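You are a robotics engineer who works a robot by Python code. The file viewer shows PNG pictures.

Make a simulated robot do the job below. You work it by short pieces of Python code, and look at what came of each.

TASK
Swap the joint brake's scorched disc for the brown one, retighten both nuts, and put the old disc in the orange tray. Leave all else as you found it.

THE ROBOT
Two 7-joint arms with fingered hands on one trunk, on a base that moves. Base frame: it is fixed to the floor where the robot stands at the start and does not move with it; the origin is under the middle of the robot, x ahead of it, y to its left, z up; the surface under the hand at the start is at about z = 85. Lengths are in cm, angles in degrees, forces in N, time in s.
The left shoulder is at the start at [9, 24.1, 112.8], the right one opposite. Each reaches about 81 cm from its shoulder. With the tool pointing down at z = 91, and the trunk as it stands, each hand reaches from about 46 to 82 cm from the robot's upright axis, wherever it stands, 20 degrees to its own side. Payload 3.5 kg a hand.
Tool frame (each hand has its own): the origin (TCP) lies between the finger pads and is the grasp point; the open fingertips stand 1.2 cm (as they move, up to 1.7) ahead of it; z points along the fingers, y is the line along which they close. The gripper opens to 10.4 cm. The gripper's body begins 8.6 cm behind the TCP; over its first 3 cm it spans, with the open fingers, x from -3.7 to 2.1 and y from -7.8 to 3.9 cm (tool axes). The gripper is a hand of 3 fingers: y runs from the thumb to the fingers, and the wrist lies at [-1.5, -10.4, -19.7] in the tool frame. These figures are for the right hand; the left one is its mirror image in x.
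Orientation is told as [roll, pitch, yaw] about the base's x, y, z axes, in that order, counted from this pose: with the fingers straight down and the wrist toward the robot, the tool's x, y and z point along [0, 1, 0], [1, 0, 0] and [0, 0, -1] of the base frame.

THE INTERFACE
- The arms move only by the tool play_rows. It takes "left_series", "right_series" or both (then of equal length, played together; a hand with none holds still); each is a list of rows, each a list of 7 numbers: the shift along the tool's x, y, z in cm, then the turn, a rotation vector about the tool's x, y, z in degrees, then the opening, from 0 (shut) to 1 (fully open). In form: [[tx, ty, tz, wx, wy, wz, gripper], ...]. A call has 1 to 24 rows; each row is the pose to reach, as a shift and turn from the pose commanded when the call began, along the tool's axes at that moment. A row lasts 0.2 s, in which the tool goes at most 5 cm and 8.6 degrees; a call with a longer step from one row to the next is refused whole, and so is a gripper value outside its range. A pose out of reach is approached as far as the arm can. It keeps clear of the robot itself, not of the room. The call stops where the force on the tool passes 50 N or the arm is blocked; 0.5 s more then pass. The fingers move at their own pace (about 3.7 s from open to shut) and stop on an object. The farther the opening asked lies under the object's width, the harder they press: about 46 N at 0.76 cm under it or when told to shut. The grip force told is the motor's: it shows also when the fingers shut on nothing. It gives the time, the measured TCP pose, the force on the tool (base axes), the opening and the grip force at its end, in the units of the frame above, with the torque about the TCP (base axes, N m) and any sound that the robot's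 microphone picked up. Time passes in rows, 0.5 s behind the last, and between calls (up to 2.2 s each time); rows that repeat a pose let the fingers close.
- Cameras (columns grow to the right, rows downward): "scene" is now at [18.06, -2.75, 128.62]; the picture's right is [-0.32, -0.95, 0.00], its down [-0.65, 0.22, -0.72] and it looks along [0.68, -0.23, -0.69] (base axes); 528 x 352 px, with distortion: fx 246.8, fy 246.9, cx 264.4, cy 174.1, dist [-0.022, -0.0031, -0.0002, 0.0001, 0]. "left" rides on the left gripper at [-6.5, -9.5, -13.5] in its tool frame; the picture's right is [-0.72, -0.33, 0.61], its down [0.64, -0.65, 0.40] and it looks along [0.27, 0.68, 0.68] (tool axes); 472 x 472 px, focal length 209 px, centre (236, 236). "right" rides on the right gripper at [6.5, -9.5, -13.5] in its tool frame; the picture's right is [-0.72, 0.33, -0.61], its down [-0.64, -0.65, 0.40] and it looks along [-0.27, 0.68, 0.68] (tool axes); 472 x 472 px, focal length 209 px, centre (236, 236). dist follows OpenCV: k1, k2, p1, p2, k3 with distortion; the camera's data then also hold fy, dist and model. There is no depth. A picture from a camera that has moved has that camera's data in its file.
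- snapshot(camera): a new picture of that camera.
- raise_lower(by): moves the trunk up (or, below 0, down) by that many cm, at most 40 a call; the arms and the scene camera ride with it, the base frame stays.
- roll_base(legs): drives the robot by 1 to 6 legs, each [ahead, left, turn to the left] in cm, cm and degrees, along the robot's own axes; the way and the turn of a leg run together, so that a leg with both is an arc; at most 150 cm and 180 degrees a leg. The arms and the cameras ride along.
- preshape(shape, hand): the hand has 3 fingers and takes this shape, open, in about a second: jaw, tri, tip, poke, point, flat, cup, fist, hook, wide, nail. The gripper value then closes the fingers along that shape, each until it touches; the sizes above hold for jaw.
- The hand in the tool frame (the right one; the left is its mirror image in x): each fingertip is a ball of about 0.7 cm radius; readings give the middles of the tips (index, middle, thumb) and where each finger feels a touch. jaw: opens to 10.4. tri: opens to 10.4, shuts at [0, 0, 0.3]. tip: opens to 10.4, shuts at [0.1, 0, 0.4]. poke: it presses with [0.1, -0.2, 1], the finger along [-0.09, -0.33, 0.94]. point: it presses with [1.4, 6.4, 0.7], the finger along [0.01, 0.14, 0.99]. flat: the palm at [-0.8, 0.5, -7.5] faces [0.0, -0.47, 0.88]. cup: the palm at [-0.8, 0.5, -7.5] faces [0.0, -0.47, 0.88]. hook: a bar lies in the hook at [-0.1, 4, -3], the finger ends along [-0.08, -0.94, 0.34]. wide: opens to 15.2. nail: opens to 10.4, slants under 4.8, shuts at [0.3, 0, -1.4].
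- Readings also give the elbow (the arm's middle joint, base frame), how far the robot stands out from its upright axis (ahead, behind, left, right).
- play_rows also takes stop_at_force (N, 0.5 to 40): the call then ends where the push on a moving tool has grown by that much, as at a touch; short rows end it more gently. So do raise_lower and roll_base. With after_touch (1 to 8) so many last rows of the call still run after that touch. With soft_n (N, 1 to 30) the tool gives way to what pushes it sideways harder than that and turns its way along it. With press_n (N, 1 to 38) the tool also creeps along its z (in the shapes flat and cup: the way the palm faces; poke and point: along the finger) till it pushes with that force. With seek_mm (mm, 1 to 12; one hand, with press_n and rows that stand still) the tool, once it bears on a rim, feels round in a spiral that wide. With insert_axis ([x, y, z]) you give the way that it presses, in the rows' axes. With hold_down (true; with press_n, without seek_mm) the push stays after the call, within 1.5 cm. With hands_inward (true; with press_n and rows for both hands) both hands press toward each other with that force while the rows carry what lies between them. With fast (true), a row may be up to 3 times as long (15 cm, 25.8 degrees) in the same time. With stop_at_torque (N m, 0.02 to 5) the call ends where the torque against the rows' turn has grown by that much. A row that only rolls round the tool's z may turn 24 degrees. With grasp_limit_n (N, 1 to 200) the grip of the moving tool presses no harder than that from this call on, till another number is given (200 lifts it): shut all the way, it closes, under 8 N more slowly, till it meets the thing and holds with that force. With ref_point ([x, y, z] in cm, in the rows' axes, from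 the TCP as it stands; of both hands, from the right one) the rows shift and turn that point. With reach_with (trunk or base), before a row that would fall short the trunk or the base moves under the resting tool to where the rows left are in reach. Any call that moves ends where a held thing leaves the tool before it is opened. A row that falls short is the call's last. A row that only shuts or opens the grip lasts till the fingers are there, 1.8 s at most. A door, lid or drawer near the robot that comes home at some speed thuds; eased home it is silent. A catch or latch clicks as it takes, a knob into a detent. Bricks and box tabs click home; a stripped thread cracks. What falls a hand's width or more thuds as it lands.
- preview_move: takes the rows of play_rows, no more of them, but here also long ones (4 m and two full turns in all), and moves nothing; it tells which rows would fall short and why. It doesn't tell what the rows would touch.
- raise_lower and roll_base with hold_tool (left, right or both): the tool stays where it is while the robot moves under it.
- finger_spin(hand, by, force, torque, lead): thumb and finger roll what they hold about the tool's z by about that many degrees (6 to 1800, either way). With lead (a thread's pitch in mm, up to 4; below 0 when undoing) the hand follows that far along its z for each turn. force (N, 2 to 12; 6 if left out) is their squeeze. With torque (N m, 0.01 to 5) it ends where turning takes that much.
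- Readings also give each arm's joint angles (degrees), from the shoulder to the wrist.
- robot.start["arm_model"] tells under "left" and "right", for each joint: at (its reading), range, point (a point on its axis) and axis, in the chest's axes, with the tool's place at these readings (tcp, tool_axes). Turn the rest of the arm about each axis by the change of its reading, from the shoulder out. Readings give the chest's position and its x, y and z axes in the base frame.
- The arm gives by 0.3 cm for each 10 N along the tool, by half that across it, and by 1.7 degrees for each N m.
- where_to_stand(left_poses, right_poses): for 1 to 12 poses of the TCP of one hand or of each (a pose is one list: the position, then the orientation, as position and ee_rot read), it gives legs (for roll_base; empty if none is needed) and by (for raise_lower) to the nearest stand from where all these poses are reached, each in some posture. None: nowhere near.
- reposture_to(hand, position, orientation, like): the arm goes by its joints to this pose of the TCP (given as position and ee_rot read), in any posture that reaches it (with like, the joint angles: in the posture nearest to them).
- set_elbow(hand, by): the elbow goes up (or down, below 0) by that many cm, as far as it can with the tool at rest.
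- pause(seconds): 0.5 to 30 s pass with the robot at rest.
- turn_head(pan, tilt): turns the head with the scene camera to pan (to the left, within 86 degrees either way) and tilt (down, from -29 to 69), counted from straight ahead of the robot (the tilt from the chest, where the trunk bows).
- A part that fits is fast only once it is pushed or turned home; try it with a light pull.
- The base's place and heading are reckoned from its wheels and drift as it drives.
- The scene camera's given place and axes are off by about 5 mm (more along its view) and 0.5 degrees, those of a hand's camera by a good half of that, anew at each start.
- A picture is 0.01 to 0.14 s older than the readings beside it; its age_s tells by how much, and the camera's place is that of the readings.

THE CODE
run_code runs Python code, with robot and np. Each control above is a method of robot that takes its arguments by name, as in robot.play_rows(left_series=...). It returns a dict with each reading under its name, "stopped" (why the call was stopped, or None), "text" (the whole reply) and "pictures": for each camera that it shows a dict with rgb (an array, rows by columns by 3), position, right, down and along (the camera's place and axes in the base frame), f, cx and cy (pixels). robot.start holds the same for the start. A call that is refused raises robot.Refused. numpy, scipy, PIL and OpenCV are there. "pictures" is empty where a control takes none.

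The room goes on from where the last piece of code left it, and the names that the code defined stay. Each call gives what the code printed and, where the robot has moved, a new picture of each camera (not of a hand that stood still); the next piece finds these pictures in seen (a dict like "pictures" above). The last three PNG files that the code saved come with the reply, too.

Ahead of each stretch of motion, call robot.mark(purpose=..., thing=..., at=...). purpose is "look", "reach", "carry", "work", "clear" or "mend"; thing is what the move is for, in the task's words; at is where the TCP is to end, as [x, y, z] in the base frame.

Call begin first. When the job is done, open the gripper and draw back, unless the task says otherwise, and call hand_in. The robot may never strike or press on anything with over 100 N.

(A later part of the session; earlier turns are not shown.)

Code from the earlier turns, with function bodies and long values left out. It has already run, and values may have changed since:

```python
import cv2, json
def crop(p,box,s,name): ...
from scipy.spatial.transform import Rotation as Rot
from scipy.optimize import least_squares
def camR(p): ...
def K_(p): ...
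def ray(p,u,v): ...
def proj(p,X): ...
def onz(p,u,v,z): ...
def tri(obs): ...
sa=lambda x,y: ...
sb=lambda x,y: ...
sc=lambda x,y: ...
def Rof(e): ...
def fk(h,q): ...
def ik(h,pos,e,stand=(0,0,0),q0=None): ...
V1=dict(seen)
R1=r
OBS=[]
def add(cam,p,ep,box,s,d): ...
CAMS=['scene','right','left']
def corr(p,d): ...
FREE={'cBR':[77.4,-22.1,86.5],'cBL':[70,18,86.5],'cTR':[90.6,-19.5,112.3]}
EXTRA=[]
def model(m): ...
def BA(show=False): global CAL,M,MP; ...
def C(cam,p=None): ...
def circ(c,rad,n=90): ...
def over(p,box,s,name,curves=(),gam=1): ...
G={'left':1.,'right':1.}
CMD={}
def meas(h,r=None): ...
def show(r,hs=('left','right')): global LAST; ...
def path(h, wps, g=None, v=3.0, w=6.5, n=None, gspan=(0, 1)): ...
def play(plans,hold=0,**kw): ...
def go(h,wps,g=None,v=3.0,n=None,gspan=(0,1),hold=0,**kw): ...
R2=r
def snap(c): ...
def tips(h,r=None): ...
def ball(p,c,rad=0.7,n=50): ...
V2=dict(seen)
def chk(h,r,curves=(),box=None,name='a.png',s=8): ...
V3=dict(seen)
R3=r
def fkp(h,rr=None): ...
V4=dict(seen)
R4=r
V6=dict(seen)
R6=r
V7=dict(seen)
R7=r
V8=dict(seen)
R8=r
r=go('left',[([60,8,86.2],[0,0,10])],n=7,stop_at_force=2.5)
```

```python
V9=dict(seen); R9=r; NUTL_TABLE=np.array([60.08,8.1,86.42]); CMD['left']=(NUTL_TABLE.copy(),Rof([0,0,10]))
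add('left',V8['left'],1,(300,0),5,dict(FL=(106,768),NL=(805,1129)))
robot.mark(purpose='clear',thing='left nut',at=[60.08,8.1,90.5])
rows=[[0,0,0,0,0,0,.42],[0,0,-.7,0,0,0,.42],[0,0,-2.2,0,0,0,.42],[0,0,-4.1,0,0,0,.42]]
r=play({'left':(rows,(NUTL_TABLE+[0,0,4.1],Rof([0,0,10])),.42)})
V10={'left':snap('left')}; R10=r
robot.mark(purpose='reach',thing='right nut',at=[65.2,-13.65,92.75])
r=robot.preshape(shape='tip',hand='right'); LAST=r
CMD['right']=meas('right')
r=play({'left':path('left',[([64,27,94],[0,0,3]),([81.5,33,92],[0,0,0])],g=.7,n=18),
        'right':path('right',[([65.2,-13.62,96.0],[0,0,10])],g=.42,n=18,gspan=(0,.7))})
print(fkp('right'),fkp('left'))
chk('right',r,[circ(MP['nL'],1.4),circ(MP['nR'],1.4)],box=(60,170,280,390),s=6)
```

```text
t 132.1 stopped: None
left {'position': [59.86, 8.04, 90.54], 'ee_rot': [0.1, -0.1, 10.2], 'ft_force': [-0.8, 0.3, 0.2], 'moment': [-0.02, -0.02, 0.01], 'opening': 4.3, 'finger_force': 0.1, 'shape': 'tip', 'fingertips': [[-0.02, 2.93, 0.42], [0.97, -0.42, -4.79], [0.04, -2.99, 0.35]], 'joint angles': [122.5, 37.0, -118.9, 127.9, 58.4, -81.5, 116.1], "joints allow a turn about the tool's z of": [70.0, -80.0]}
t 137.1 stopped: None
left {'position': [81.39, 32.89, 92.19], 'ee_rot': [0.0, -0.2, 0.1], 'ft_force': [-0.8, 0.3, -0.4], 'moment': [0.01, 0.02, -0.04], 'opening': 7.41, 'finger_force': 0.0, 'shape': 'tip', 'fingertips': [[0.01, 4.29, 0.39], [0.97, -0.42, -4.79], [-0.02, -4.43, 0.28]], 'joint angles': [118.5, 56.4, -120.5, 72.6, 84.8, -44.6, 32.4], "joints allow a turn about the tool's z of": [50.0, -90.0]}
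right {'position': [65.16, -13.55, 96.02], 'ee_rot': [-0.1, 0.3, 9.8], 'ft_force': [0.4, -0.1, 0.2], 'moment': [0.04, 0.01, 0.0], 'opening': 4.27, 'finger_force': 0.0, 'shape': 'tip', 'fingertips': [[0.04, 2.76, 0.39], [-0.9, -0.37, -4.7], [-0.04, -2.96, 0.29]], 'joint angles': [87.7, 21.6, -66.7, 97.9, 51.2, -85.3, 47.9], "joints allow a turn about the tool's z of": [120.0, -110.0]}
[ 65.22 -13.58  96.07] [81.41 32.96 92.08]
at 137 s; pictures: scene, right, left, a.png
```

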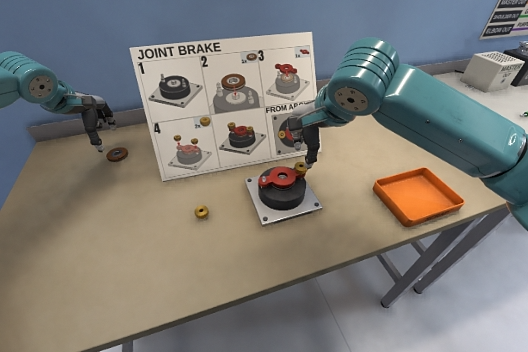

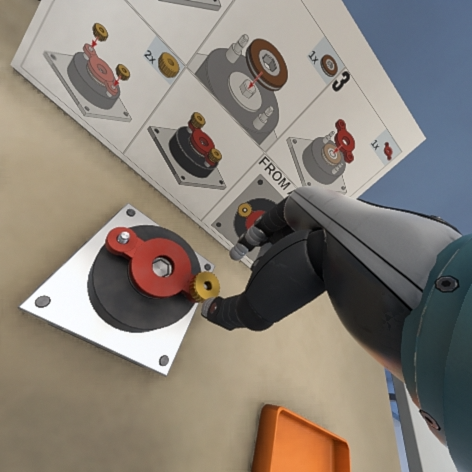

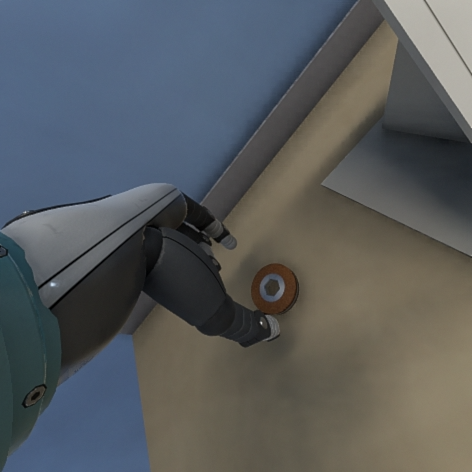

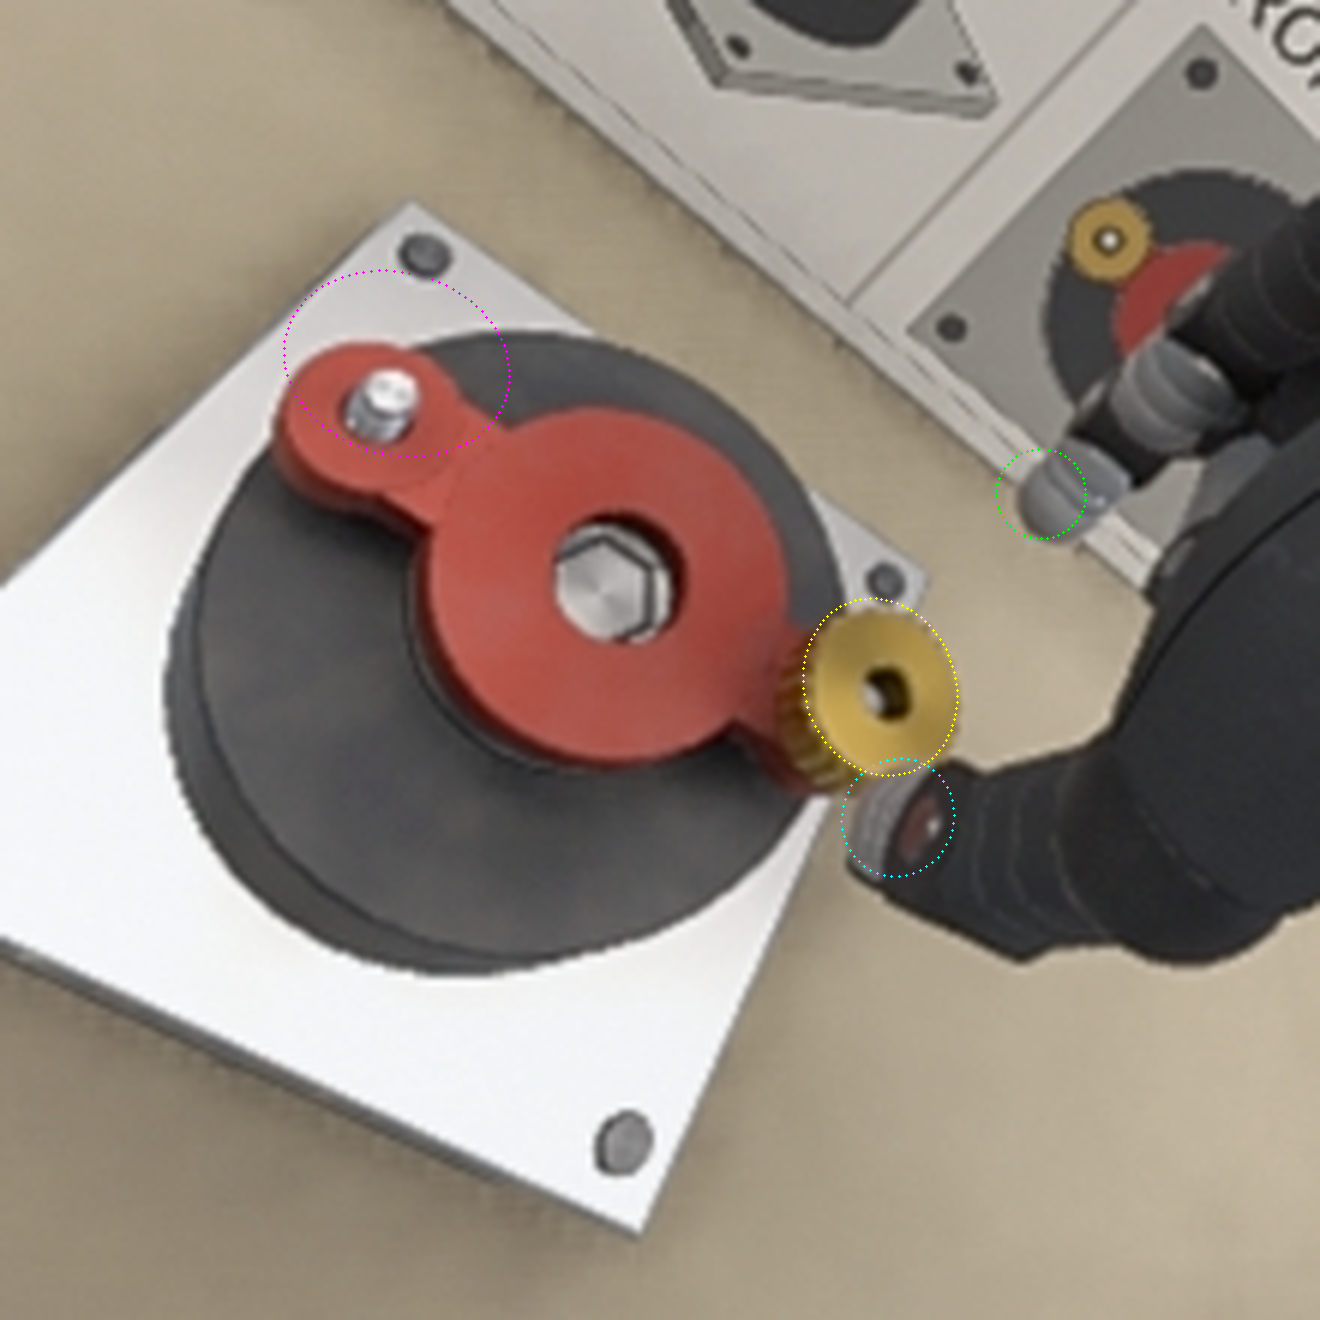

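```python
V11=dict(seen); R11=r
add('right',V11['right'],1,(60,170),6,dict(nR=(886,693),red=(619,577),FL=(425,255),FR=(885,581),NR=(623,1143)))
OBS.append(('right',V11['right'],1,'NL',42.0,300.8))
MOUNT={'left':(np.array([-6.5,-9.5,-13.5]),np.array([[-.7185,-.3265,.6142],[.6415,-.652,.404],[.2686,.6842,.678]])),
       'right':(np.array([6.5,-9.5,-13.5]),np.array([[-.7185,.3265,-.6142],[-.6415,-.652,.404],[-.2686,.6842,.678]]))}
def setpose(h,p,pos,R):
    t,Rm=MOUNT[h]; p['position']=np.array(pos)+R@t; p['right'],p['down'],p['along']=Rm@R.T; return p
def best(h,p,rr,cmd=None):
    pm,R=meas(h,rr); pc=np.array(p['position'])-R@MOUNT[h][0]
    L=[pm,pc,fkp(h,rr)]+([] if cmd is None else [np.array(cmd)])
    return np.mean(L,0),R
def fix(h,p,rr,cmd=None):
    if 'fixed' not in p:
        b=best(h,p,rr,cmd); setpose(h,p,*b); p['fixed']=b
    return p
for h,V,rr in [('left',V1,R1),('right',V1,R1),('left',V2,R2),('left',V3,R3),('left',V4,R4),('left',V6,R6),('left',V7,R7),('left',V8,R8),('left',V9,R9),('left',V10,R10),('right',V11,R11),('left',V11,R11)]:
    fix(h,V[h],rr); print(h,V[h]['fixed'][0])
TOOLPIC={h:setpose(h,dict(V11[h]),np.zeros(3),np.eye(3)) for h in G}
def tipres(x,pts):
    out=[]
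    for h,i,uv in [('right',1,(236.2,252.3)),('left',2,(234.0,252.5))]:
        out.append(proj(corr(TOOLPIC[h],x[8+6*i:14+6*i]),[0.0,2.83,0.37])[0]-uv)
    out=np.array(out)
    return np.r_[out.ravel()/1.5,(out[0]-out[1]*[-1,1])/0.6]
EXTRA[:]=[tipres]
import inspect
def BA(show=False):
    global CAL,M,MP,PERPIC
    fk_=list(FREE); pics=list({id(o[1]):0 for o in OBS}); n0=29+3*len(fk_)
    grp={j:[o for o in OBS if id(o[1])==j] for j in pics}
    def f(x,full=False):
        pts=model(x[:8]); pts.update({k:x[29+3*i:32+3*i] for i,k in enumerate(fk_)})
        res=[]
        for j,k in enumerate(pics):
            os_=grp[k]; cam,p,ep=os_[0][:3]; i=CAMS.index(cam); q=corr(p,x[8+6*i:14+6*i]+x[n0+6*j:n0+6*j+6])
            X=np.array([pts[o[3]] for o in os_])
            if ep==0: X=Rot.from_euler('z',x[28],degrees=True).apply(X)+[x[26],x[27],0]
            res+=list(((proj(q,X)-[o[4:6] for o in os_])/np.array([[0.5 if o[3][0]=='c' else 0.25] for o in os_])).ravel())
        if full: return res,pts
        res+=list(x[8:26]/np.array([.4,.4,.6,.4,.4,.4]+[.2,.2,.3,.25,.25,.25]*2))+list(x[26:29]/[.3,.3,.3])
        res+=list((x[n0:].reshape(-1,6)/[.06,.06,.06,.12,.12,.12]).ravel())
        for e in EXTRA: res+=list(e(x,pts))
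        return np.array(res)
    x0=np.r_[64.2,-9.5,13.3,5.8,86.0,4.2,92.8,91.1,np.zeros(21),np.ravel([FREE[k] for k in fk_]),np.zeros(6*len(pics))]
    s=least_squares(f,x0); x=s.x
    sd=np.sqrt(np.diag(np.linalg.inv(s.jac.T@s.jac)))
    CAL={c:x[8+6*i:14+6*i] for i,c in enumerate(CAMS)}; M=x[:8]; res,MP=f(x,True)
    PERPIC={k:x[n0+6*j:n0+6*j+6] for j,k in enumerate(pics)}
    print('model',M,'\n sd',sd[:8],'rms',np.sqrt(np.mean(np.square(res)))); print(CAL,x[26:29]); print({k:v for k,v in MP.items() if k[0] not in 'NF'})
    if show:
        for o,e in zip([o for k in pics for o in grp[k]],np.reshape(res,(-1,2))):
            if np.abs(e).max()>1.5: print(o[0],o[3],e)
        print(x[n0:].reshape(-1,6))
BA(True)
def C(cam,p=None):
    p=seen[cam] if p is None else p
    return corr(p,CAL[cam]+PERPIC.get(id(p),0))
crop(V11['left'],(240,255,310,325),15,'b.png')
```

```text
left [ 60.57   5.   106.53]
right [ 52.19 -36.9  111.27]
left [63.01 -5.52 96.01]
left [62.95 -5.43 92.8 ]
left [63.21 -5.31 92.69]
left [63.01 -5.38 93.46]
left [63.31 -5.38 93.98]
left [60.07  8.01 87.87]
left [60.12  8.19 86.43]
left [59.89  8.17 90.57]
right [ 65.17 -13.64  96.03]
left [81.41 32.93 92.14]
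model [64.07 -9.51 13.44  5.88 86.16  4.19 92.88 91.2 ] 
 sd [0.05 0.04 0.12 0.01 0.12 0.01 0.12 0.12] rms 0.428896627862188
{'scene': array([-0.02,  0.59, -0.  , -0.19, -0.2 ,  0.02]), 'right': array([ 0.13,  0.08, -0.23, -0.17,  0.11,  0.06]), 'left': array([-0.05,  0.17,  0.19,  0.  ,  0.14, -0.16])} [ 0.01 -0.    0.11]
{'nL': array([63.1 , -5.44, 92.88]), 'nR': array([ 65.05, -13.59,  92.88]), 'red': array([64.07, -9.51, 91.2 ]), 'cBR': array([ 78.03, -22.47,  85.6 ]), 'cBL': array([71.5 , 18.85, 84.71]), 'cTR': array([ 93.05, -19.92, 111.42])}
scene red [0.15 1.6 ]
[[-0.    0.01 -0.01 -0.01 -0.02  0.  ]
 [ 0.01 -0.   -0.02 -0.01 -0.02  0.06]
 [ 0.   -0.01  0.02  0.03  0.   -0.1 ]
 [ 0.    0.    0.01 -0.   -0.   -0.  ]
 [ 0.01 -0.   -0.01  0.01  0.02  0.01]
 [ 0.02  0.01  0.01 -0.01  0.03  0.04]
 [-0.01  0.03  0.02 -0.04 -0.01  0.09]
 [-0.02 -0.06 -0.    0.08 -0.01  0.05]
 [ 0.    0.02 -0.01 -0.02  0.03 -0.1 ]
 [-0.01  0.04 -0.03 -0.05 -0.01 -0.01]
 [-0.01 -0.01  0.02 -0.    0.02 -0.06]]
at 137 s; pictures: b.png
```

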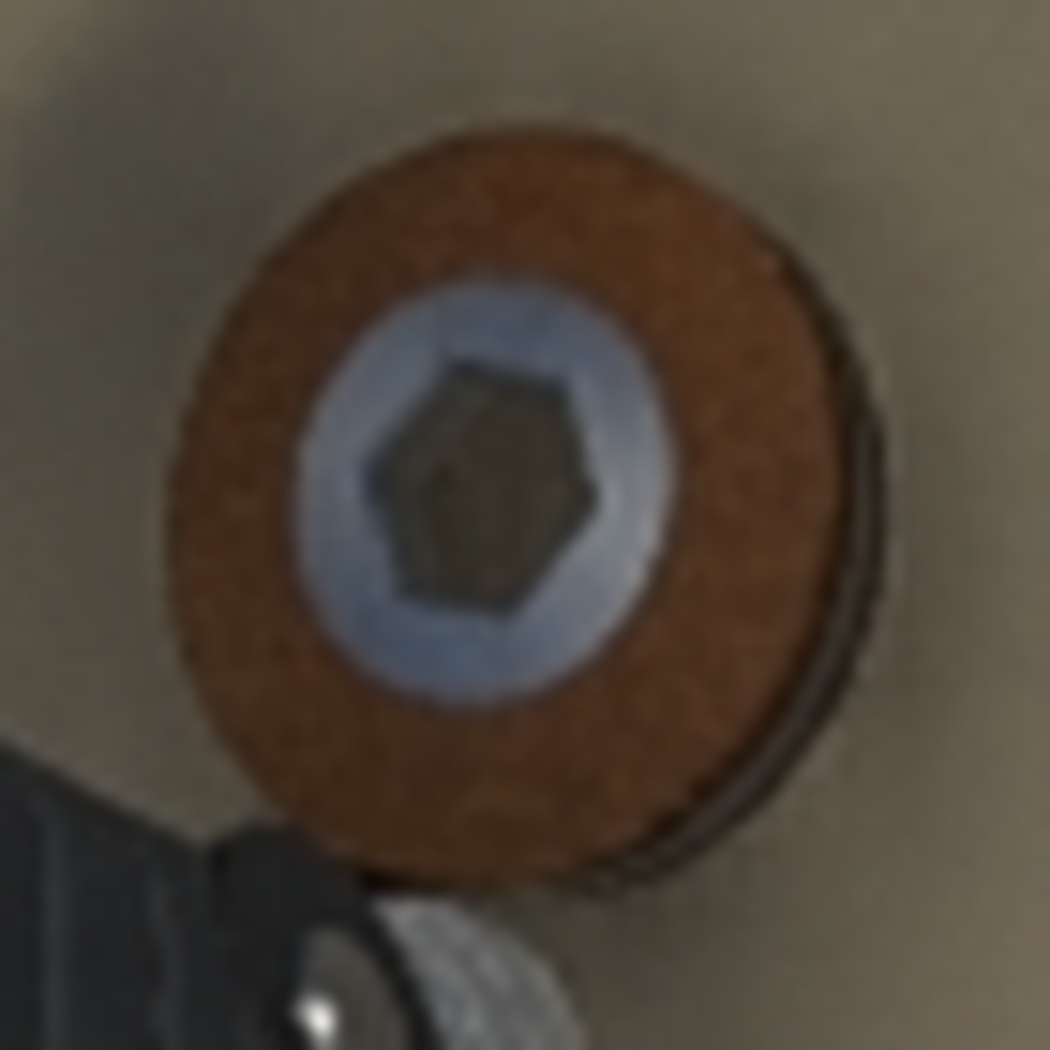

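```python
robot.mark(purpose='reach',thing='right nut',at=[65.1,-13.57,92.7])
r=go('right',[([65.13,-13.57,92.68],[0,0,10])],n=4)
r=go('right',[([65.13,-13.57,92.68],[0,0,10])],g=0.15,n=1,hold=2,grasp_limit_n=8)
print(fkp('right'))
def chk(h,r,curves=(),box=None,name='a.png',s=8,cmd=None):
    global PIC
    PIC=fix(h,snap(h),r,cmd); p=C(h,PIC); pos,R=PIC['fixed']; T=pos+np.array(r[h+'_fingertips'])@R.T
    print('best',pos)
    box=box or ((190,200,340,350) if h=='left' else (132,200,282,350))
    over(p,box,s,name,[ball(p,T[0]),ball(p,T[2])]+list(curves),gam=.8); return PIC
V12={'right':chk('right',r,[circ(MP['nL'],1.4),circ(MP['nR'],1.4)])}; R12=r
```

```text
t 138.2 stopped: None
right {'position': [64.97, -13.58, 92.65], 'ee_rot': [0.0, 0.3, 9.8], 'ft_force': [-0.9, -0.5, -0.6], 'moment': [0.03, 0.03, 0.0], 'opening': 4.27, 'finger_force': 0.0, 'shape': 'tip', 'fingertips': [[0.04, 2.76, 0.39], [-0.9, -0.37, -4.7], [-0.04, -2.96, 0.29]], 'joint angles': [84.0, 22.3, -68.3, 98.6, 47.9, -82.6, 48.7], "joints allow a turn about the tool's z of": [120.0, -110.0]}
t 139.8 stopped: None
right {'position': [64.99, -13.59, 92.7], 'ee_rot': [-0.1, 0.2, 9.8], 'ft_force': [0.5, -0.2, -0.5], 'mean force': [0.27, 0.01, -0.15], 'moment': [0.02, -0.03, -0.05], 'opening': 2.33, 'finger_force': 8.7, 'shape': 'tip', 'fingertips': [[0.03, 1.92, 0.36], [-0.89, -0.34, -5.63], [-0.06, -1.99, 0.35]], 'touch': [[0.04, 1.57, 0.37], None, [-0.08, -1.34, 0.26]], 'joint angles': [84.0, 22.3, -68.3, 98.6, 47.8, -82.6, 48.7], "joints allow a turn about the tool's z of": [120.0, -110.0]}
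[ 65.1  -13.62  92.76]
best [ 65.09 -13.62  92.72]
at 140 s; pictures: scene, right, a.png
```

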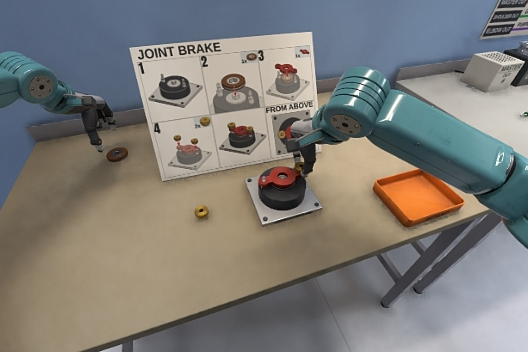

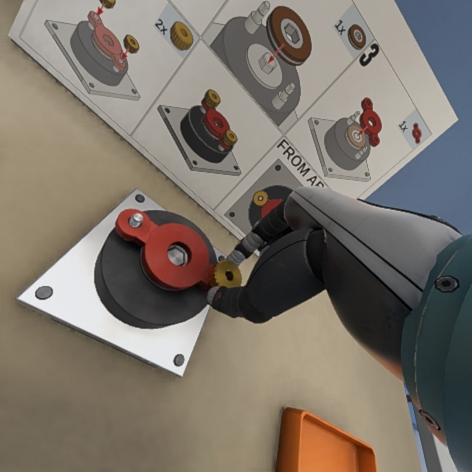

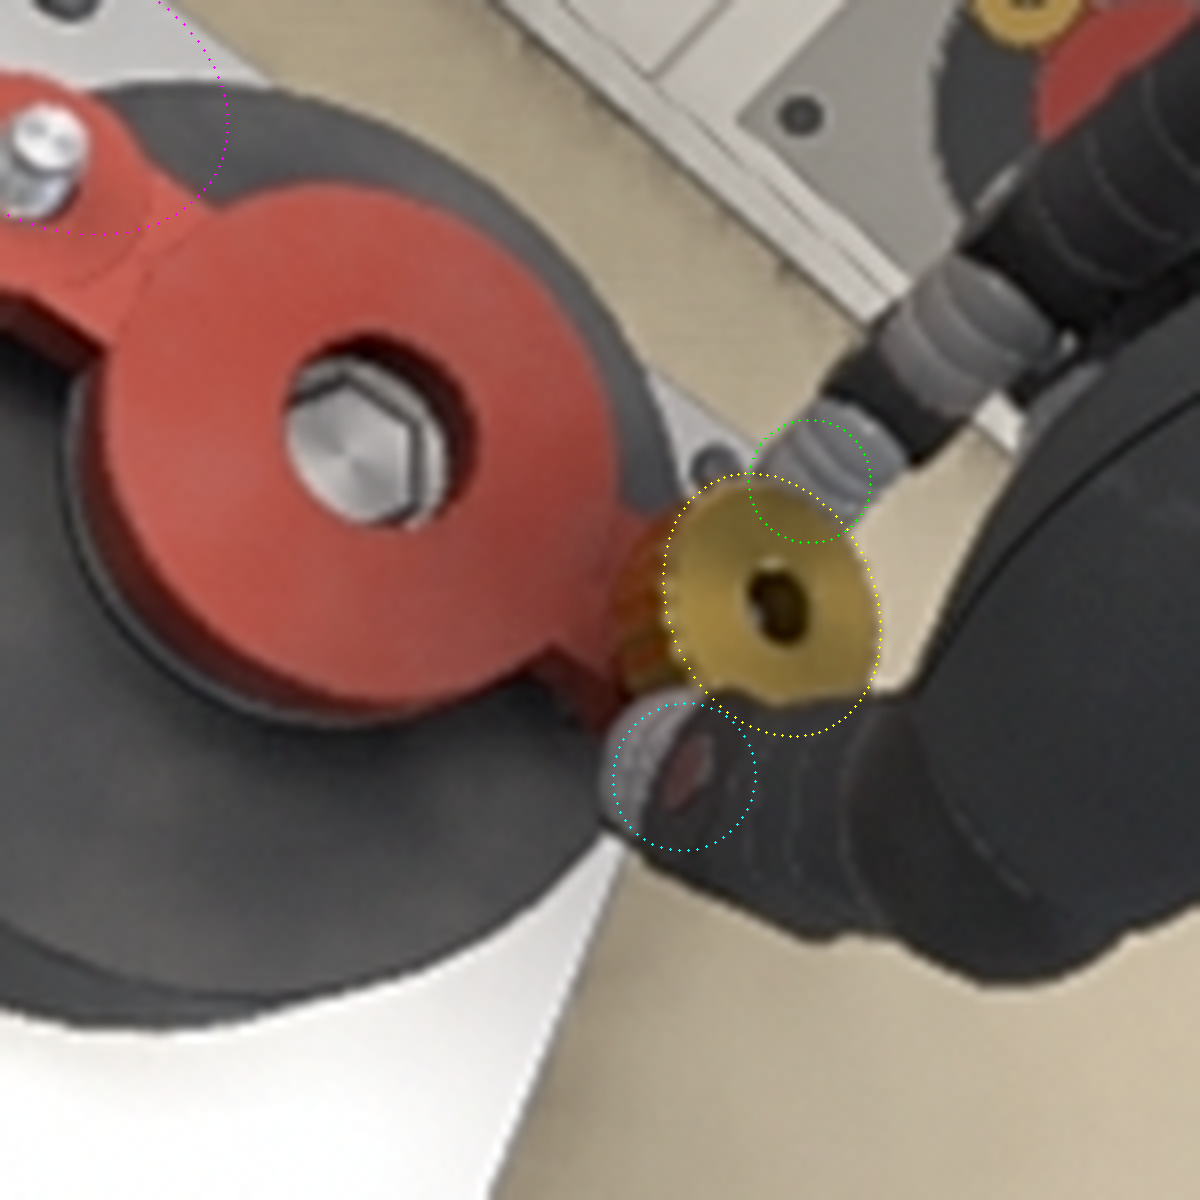

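```python
robot.mark(purpose='work',thing='right nut',at=[65.08,-13.6,93.8])
r=robot.finger_spin(hand='right',by=-1800,force=8,lead=-1.25); show(r,['right'])
print(fkp('right'),r['chest position'])
V13={'right':chk('right',r,[circ(MP['nL'],1.4),circ(MP['nR'],1.4)])}; R13=r
```

```text
t 216.4 stopped: None
right {'position': [65.12, -13.64, 92.96], 'ee_rot': [-0.1, -0.5, -10.1], 'ft_force': [-0.8, 0.1, -0.2], 'mean force': [0.04, -0.05, -0.25], 'moment': [-0.01, -0.05, -0.05], 'opening': 3.22, 'finger_force': 0.0, 'shape': 'tip', 'fingertips': [[0.03, 2.34, 0.41], [-0.79, -0.41, -5.01], [-0.07, -2.53, 0.3]], 'joint angles': [98.4, 19.9, -86.6, 98.0, 51.0, -84.9, 78.5]}
fingers rolled : -880.0
strokes : 8
[ 65.17 -13.58  93.08] [16.11, -1.16, 113.16]
best [ 65.14 -13.66  93.01]
at 216 s; pictures: scene, right, a.png
```

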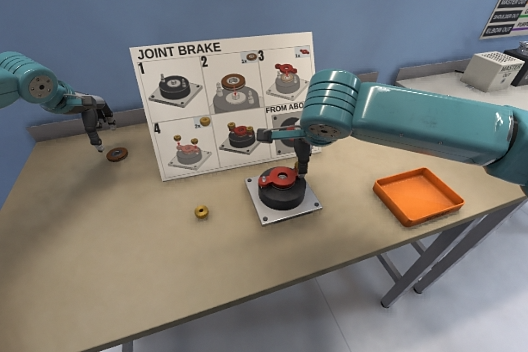

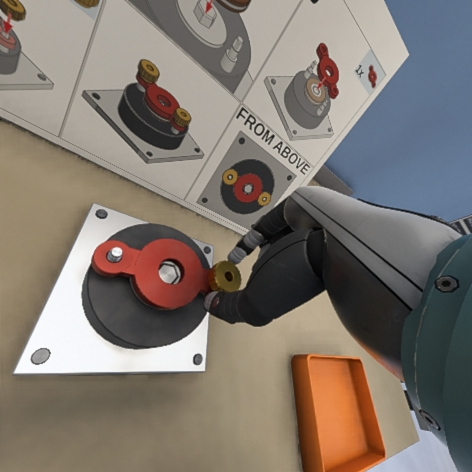

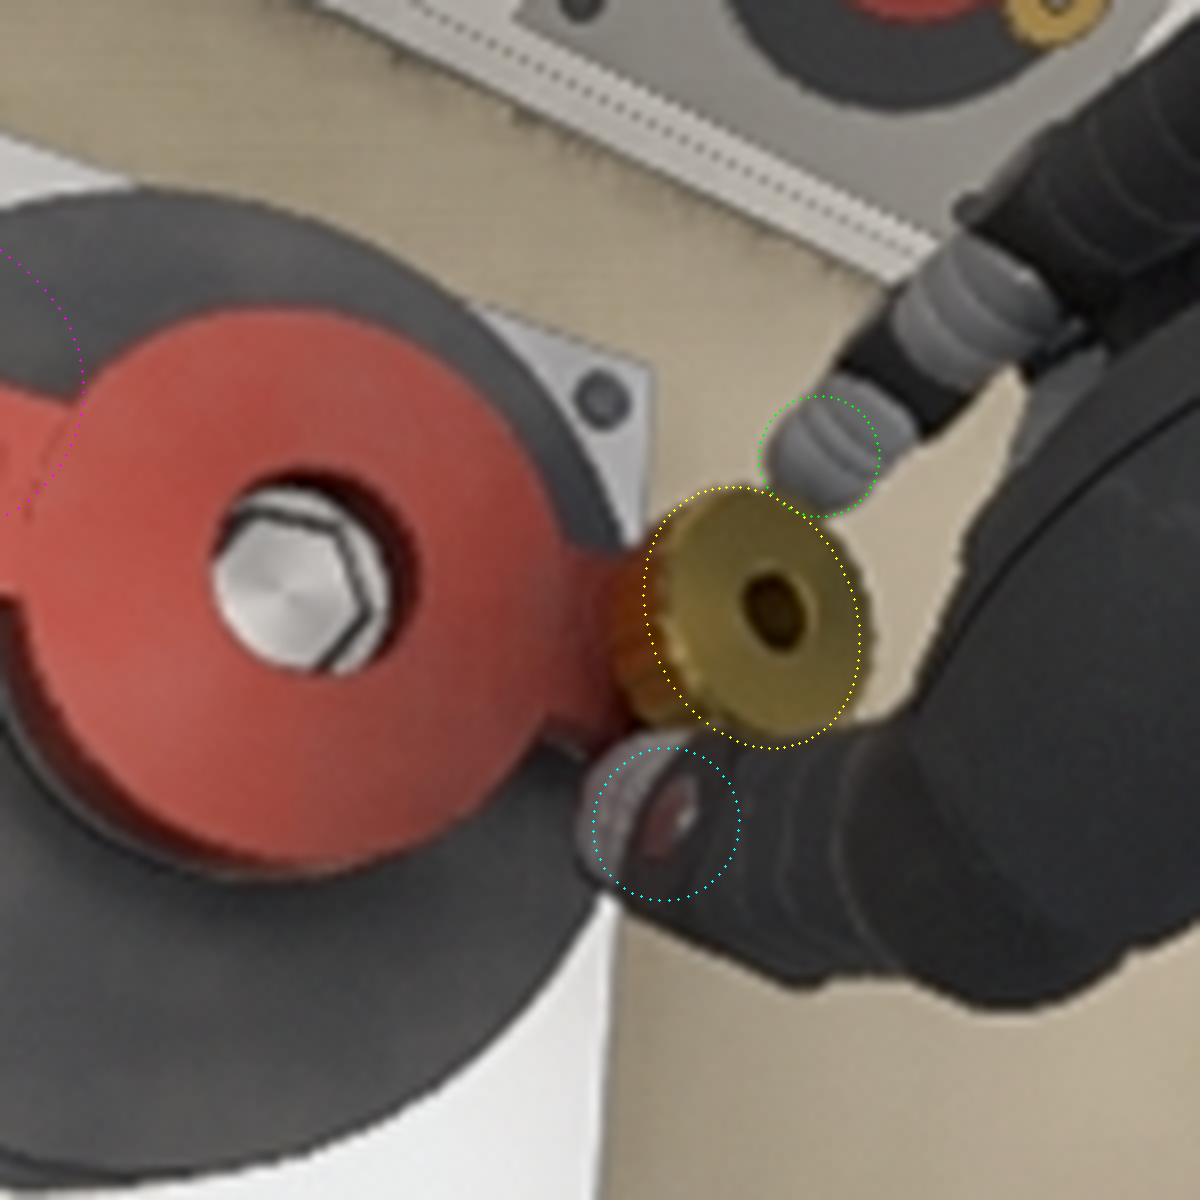

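```python
r=robot.finger_spin(hand='right',by=-1080,force=8,lead=-1.25); show(r,['right'])
print(fkp('right'),r['chest position'])
V14={'right':chk('right',r,[circ(MP['nL'],1.4),circ(MP['nR'],1.4)])}; R14=r
```

```text
t 261.9 stopped: it has come off its thread and is still held
right {'position': [65.0, -13.72, 93.86], 'ee_rot': [0.4, -1.5, 99.8], 'ft_force': [0.2, -1.3, -0.9], 'moment': [0.0, 0.0, -0.03], 'opening': 1.99, 'finger_force': 8.2, 'shape': 'tip', 'fingertips': [[-0.1, 1.93, 0.49], [-0.76, -0.32, -5.81], [-0.1, -1.93, 0.26]], 'touch': [[0.07, 1.4, 0.46], None, [-0.01, -1.47, 0.33]], 'joint angles': [95.1, 12.3, -73.9, 51.3, 112.6, -85.8, -71.6]}
fingers rolled : -650.0
strokes : 5
[ 65.08 -13.61  93.89] [16.11, -1.16, 113.16]
best [ 65.05 -13.68  93.87]
at 262 s; pictures: scene, right, a.png
```

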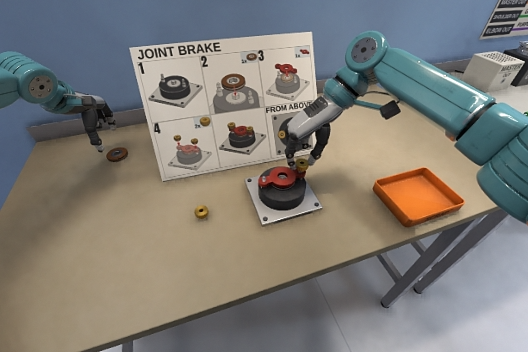

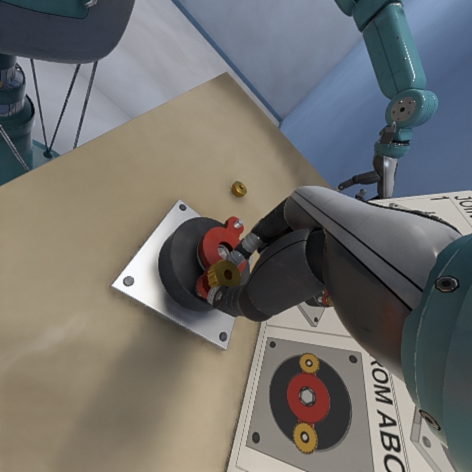

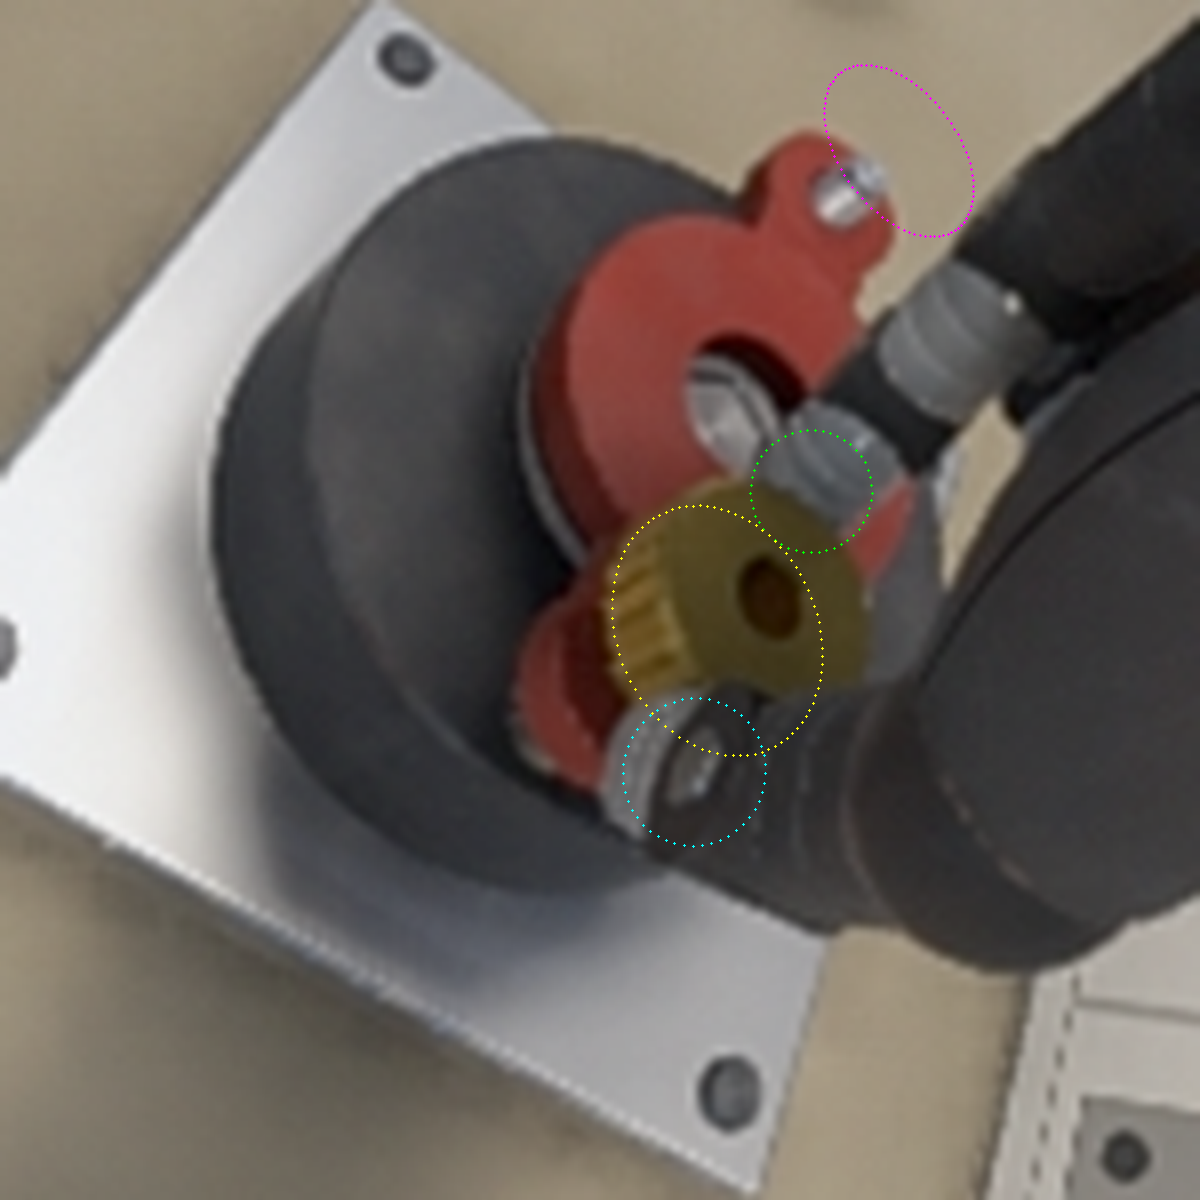

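```python
add('right',V14['right'],1,(132,200),8,dict(NL=(406,59),FR=(730,1094)))
OBS.append(('right',V14['right'],1,'NR',128.4,280.6))
CMD['right']=(np.array([65.05,-13.66,93.87]),meas('right')[1]); G['right']=0.15
robot.mark(purpose='carry',thing='right nut',at=[68,-23.5,86.4])
r=go('right',[([65.05,-13.66,96.3],[0.4,-1.5,99.8]),([67.5,-22.5,94.5],[0,0,35]),([68,-23.5,87.3],[0,0,13])],g=0.15,grasp_limit_n=8)
r=go('right',[([68,-23.5,86.0],[0,0,13])],n=6,stop_at_force=2.5)
V15={'right':chk('right',r)}; R15=r
```

```text
t 265.9 stopped: None
right {'position': [67.98, -23.41, 87.32], 'ee_rot': [-0.1, -0.3, 13.1], 'ft_force': [-0.2, -0.2, -0.5], 'moment': [0.0, 0.0, 0.02], 'opening': 1.99, 'finger_force': 8.1, 'shape': 'tip', 'fingertips': [[-0.1, 1.93, 0.49], [-0.76, -0.32, -5.81], [-0.1, -1.93, 0.26]], 'touch': [[-0.01, 1.35, 0.42], None, [-0.04, -1.41, 0.3]], 'joint angles': [93.7, 35.9, -89.8, 91.0, 60.6, -55.4, 40.0], "joints allow a turn about the tool's z of": [120.0, -80.0]}
t 267.6 stopped: stopped in row 6 (right hand): the force on the tool changed by as much as was asked; the commanded pose now lies on the row's line, as far along as the tool got
right {'position': [68.06, -23.5, 86.45], 'ee_rot': [-0.1, -0.6, 13.1], 'ft_force': [0.1, 0.0, 1.1], 'moment': [-0.01, 0.01, -0.02], 'opening': 2.0, 'finger_force': 7.8, 'shape': 'tip', 'fingertips': [[0.06, 1.89, 0.39], [-0.76, -0.32, -5.81], [-0.1, -1.93, 0.26]], 'touch': [[-0.05, 1.35, 0.43], None, [0.06, -1.42, 0.34]], 'joint angles': [92.6, 35.8, -89.9, 90.8, 59.5, -54.6, 40.3], "joints allow a turn about the tool's z of": [120.0, -80.0]}
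stopped in row 6 (right hand) : the force on the tool changed by as much as was asked; the commanded pose now lies on the row's line, as far along as the tool got
best [ 68.03 -23.47  86.44]
at 268 s; pictures: scene, right, a.png
```

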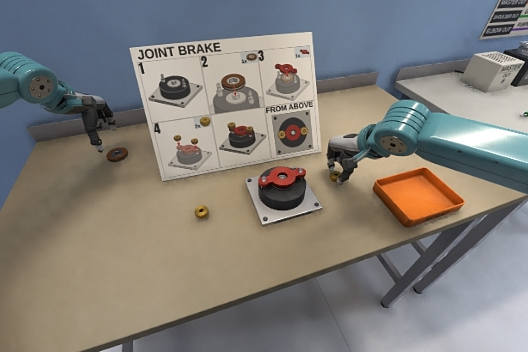

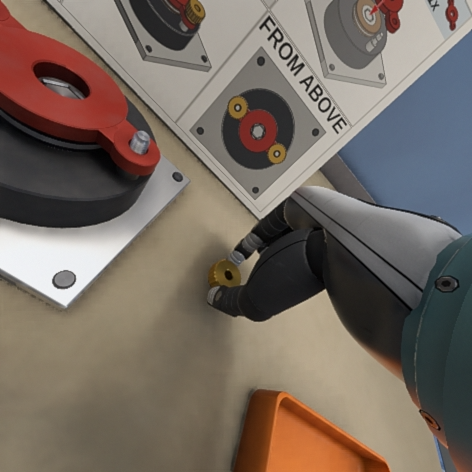

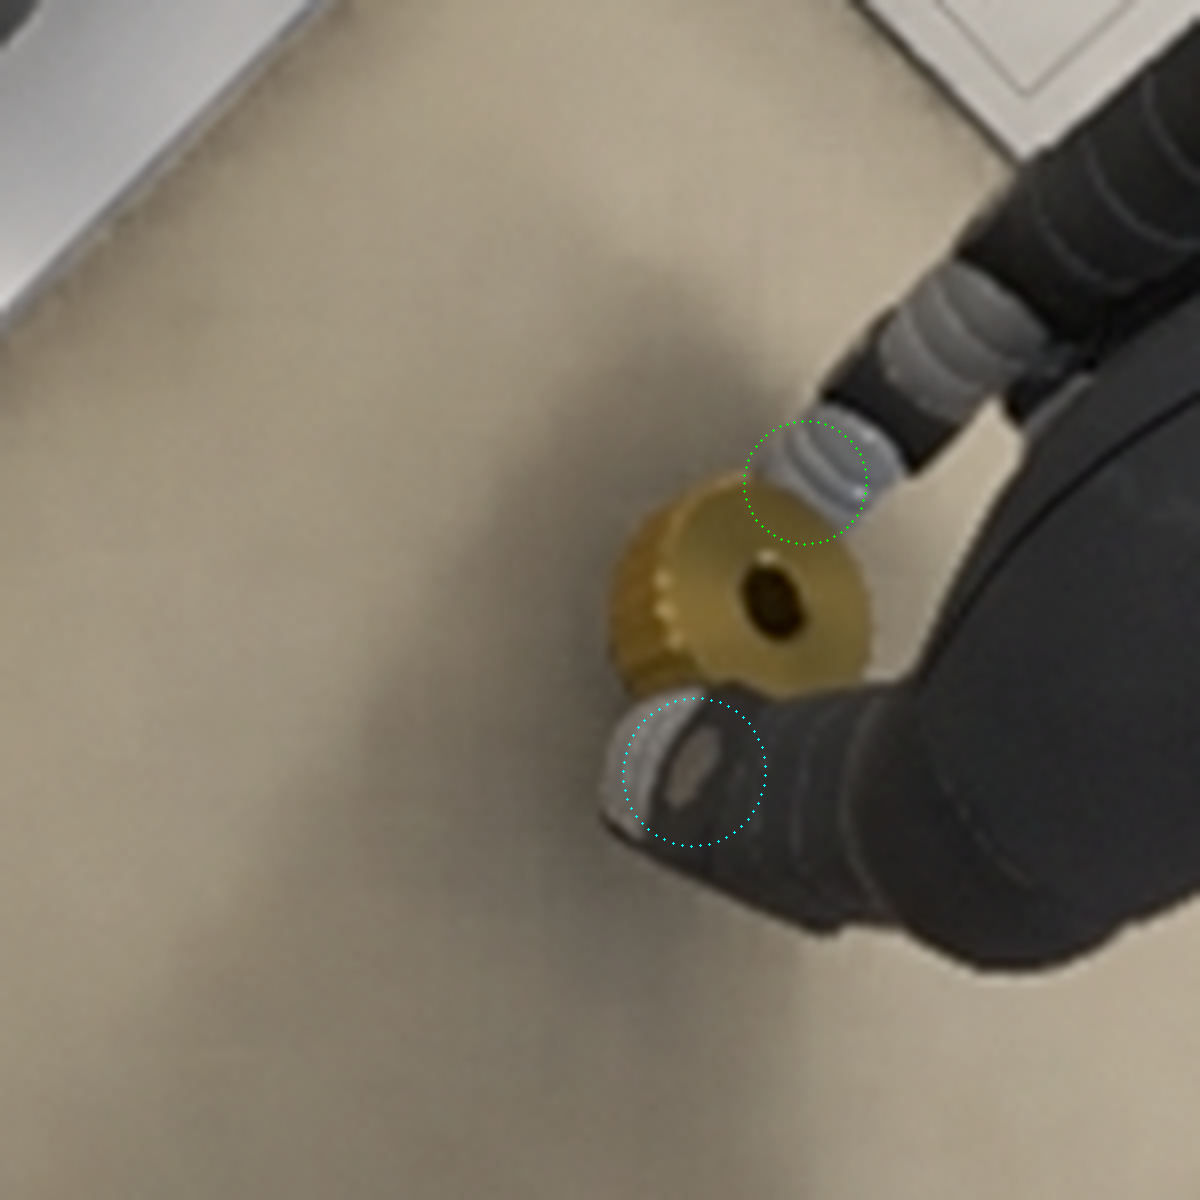

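```python
NUTR_TABLE=np.array([68.02,-23.48,86.44]); CMD['right']=(NUTR_TABLE.copy(),Rof([0,0,13]))
def blob(p,uv,rad):
    g=p['rgb'].astype(float).mean(2); 
    u,v=uv
    x0,y0=int(u-rad),int(v-rad); w=g[y0:y0+2*rad+2,x0:x0+2*rad+2]
    W=cv2.resize(w,None,fx=8,fy=8,interpolation=cv2.INTER_CUBIC)
    bg=np.median(np.r_[W[0],W[-1],W[:,0],W[:,-1]]); th=(bg+np.percentile(W,8))/2
    cs,_=cv2.findContours((W<th).astype(np.uint8),cv2.RETR_EXTERNAL,cv2.CHAIN_APPROX_NONE)
    c=min([c for c in cs if len(c)>40],key=lambda c:np.linalg.norm(c[:,0].mean(0)-(np.array([u-x0,v-y0])+.5)*8))
    e=cv2.fitEllipse(cv2.convexHull(c)); return x0+(e[0][0]+.5)/8-.5,y0+(e[0][1]+.5)/8-.5
OBS[:]=[o for o in OBS if not((o[1] is V14['right'] and o[3]=='NR') or (o[1] is V11['right'] and o[3]=='NL'))]
for V,ks in [(V11,dict(NL=12)),(V12,dict(NL=12,NR=9,FL=7)),(V13,dict(NL=13,NR=8,FL=8)),(V14,dict(NR=9)),(V15,dict(NR=15,FR=7))]:
    for k,rad in ks.items():
        uv=proj(C('right',V['right']),MP[k])[0]; b=blob(V['right'],uv,rad); print(k,uv,np.array(b)); OBS.append(('right',V['right'],1,k,*b))
BA(True)
c=MP['red']; cz=lambda z:np.array([c[0],c[1],z])
over(C('right',V15['right']),(0,10,200,240),6,'a.png',[circ(cz(M[7]),2.8,200),circ(cz(M[7]-.8),2.8,200),circ(cz(M[7]-1.6),2.6,200),circ(cz(M[7]-2.0),5.2,300),circ(MP['nR']-[0,0,.75],.33)],gam=.55)
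over(C('left',V6['left']),(262,285,325,355),16,'b.png',[circ(cz(M[7]),1.0,100)],gam=.8)
```

```text
NL [ 42.02 300.92] [ 42.24 301.23]
NL [ 43.11 291.57] [ 43.51 292.41]
NR [178.34 359.17] [178.44 359.72]
FL [139.33 197.47] [139.41 198.02]
NL [ 39.65 355.03] [ 40.17 355.83]
NR [197.21 358.53] [197.15 358.95]
FL [100.92 213.07] [101.05 213.66]
NR [128.23 280.13] [128.05 280.78]
NR [ 62.85 277.37] [ 63.65 279.36]
FR [176.83 175.43] [177.14 176.48]
model [64.09 -9.54 13.45  5.89 86.12  4.19 92.85 91.17] 
 sd [0.04 0.03 0.11 0.01 0.12 0.01 0.11 0.11] rms 0.4160594682977963
{'scene': array([-0.01,  0.57, -0.01, -0.21, -0.19,  0.02]), 'right': array([ 0.12,  0.02, -0.21, -0.26,  0.12,  0.05]), 'left': array([-0.03,  0.16,  0.19, -0.  ,  0.13, -0.16])} [0.03 0.02 0.1 ]
{'nL': array([63.11, -5.46, 92.85]), 'nR': array([ 65.06, -13.61,  92.85]), 'red': array([64.09, -9.54, 91.17]), 'cBR': array([ 78.06, -22.51,  85.55]), 'cBL': array([71.51, 18.86, 84.67]), 'cTR': array([ 93.06, -19.95, 111.39])}
scene red [0.15 1.57]
[[-0.    0.01 -0.01 -0.01 -0.02  0.  ]
 [ 0.02  0.   -0.03 -0.   -0.01  0.05]
 [-0.   -0.01  0.02  0.03 -0.01 -0.1 ]
 [ 0.    0.01  0.01 -0.01 -0.   -0.  ]
 [ 0.01  0.   -0.01  0.02  0.03 -0.01]
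 [ 0.02  0.    0.01 -0.02  0.03  0.03]
 [-0.    0.03  0.03 -0.04 -0.01  0.08]
 [-0.02 -0.06  0.    0.08 -0.01  0.04]
 [ 0.01  0.04 -0.02 -0.04  0.04 -0.1 ]
 [-0.    0.04 -0.03 -0.06 -0.01 -0.  ]
 [ 0.01  0.01  0.01 -0.03  0.03 -0.03]
 [-0.02  0.    0.04 -0.04 -0.01  0.  ]
 [ 0.01 -0.01 -0.01  0.02 -0.   -0.01]
 [ 0.01 -0.02 -0.02  0.01  0.01 -0.01]
 [-0.01 -0.03 -0.    0.02 -0.01  0.02]]
at 268 s; pictures: a.png, b.png
```

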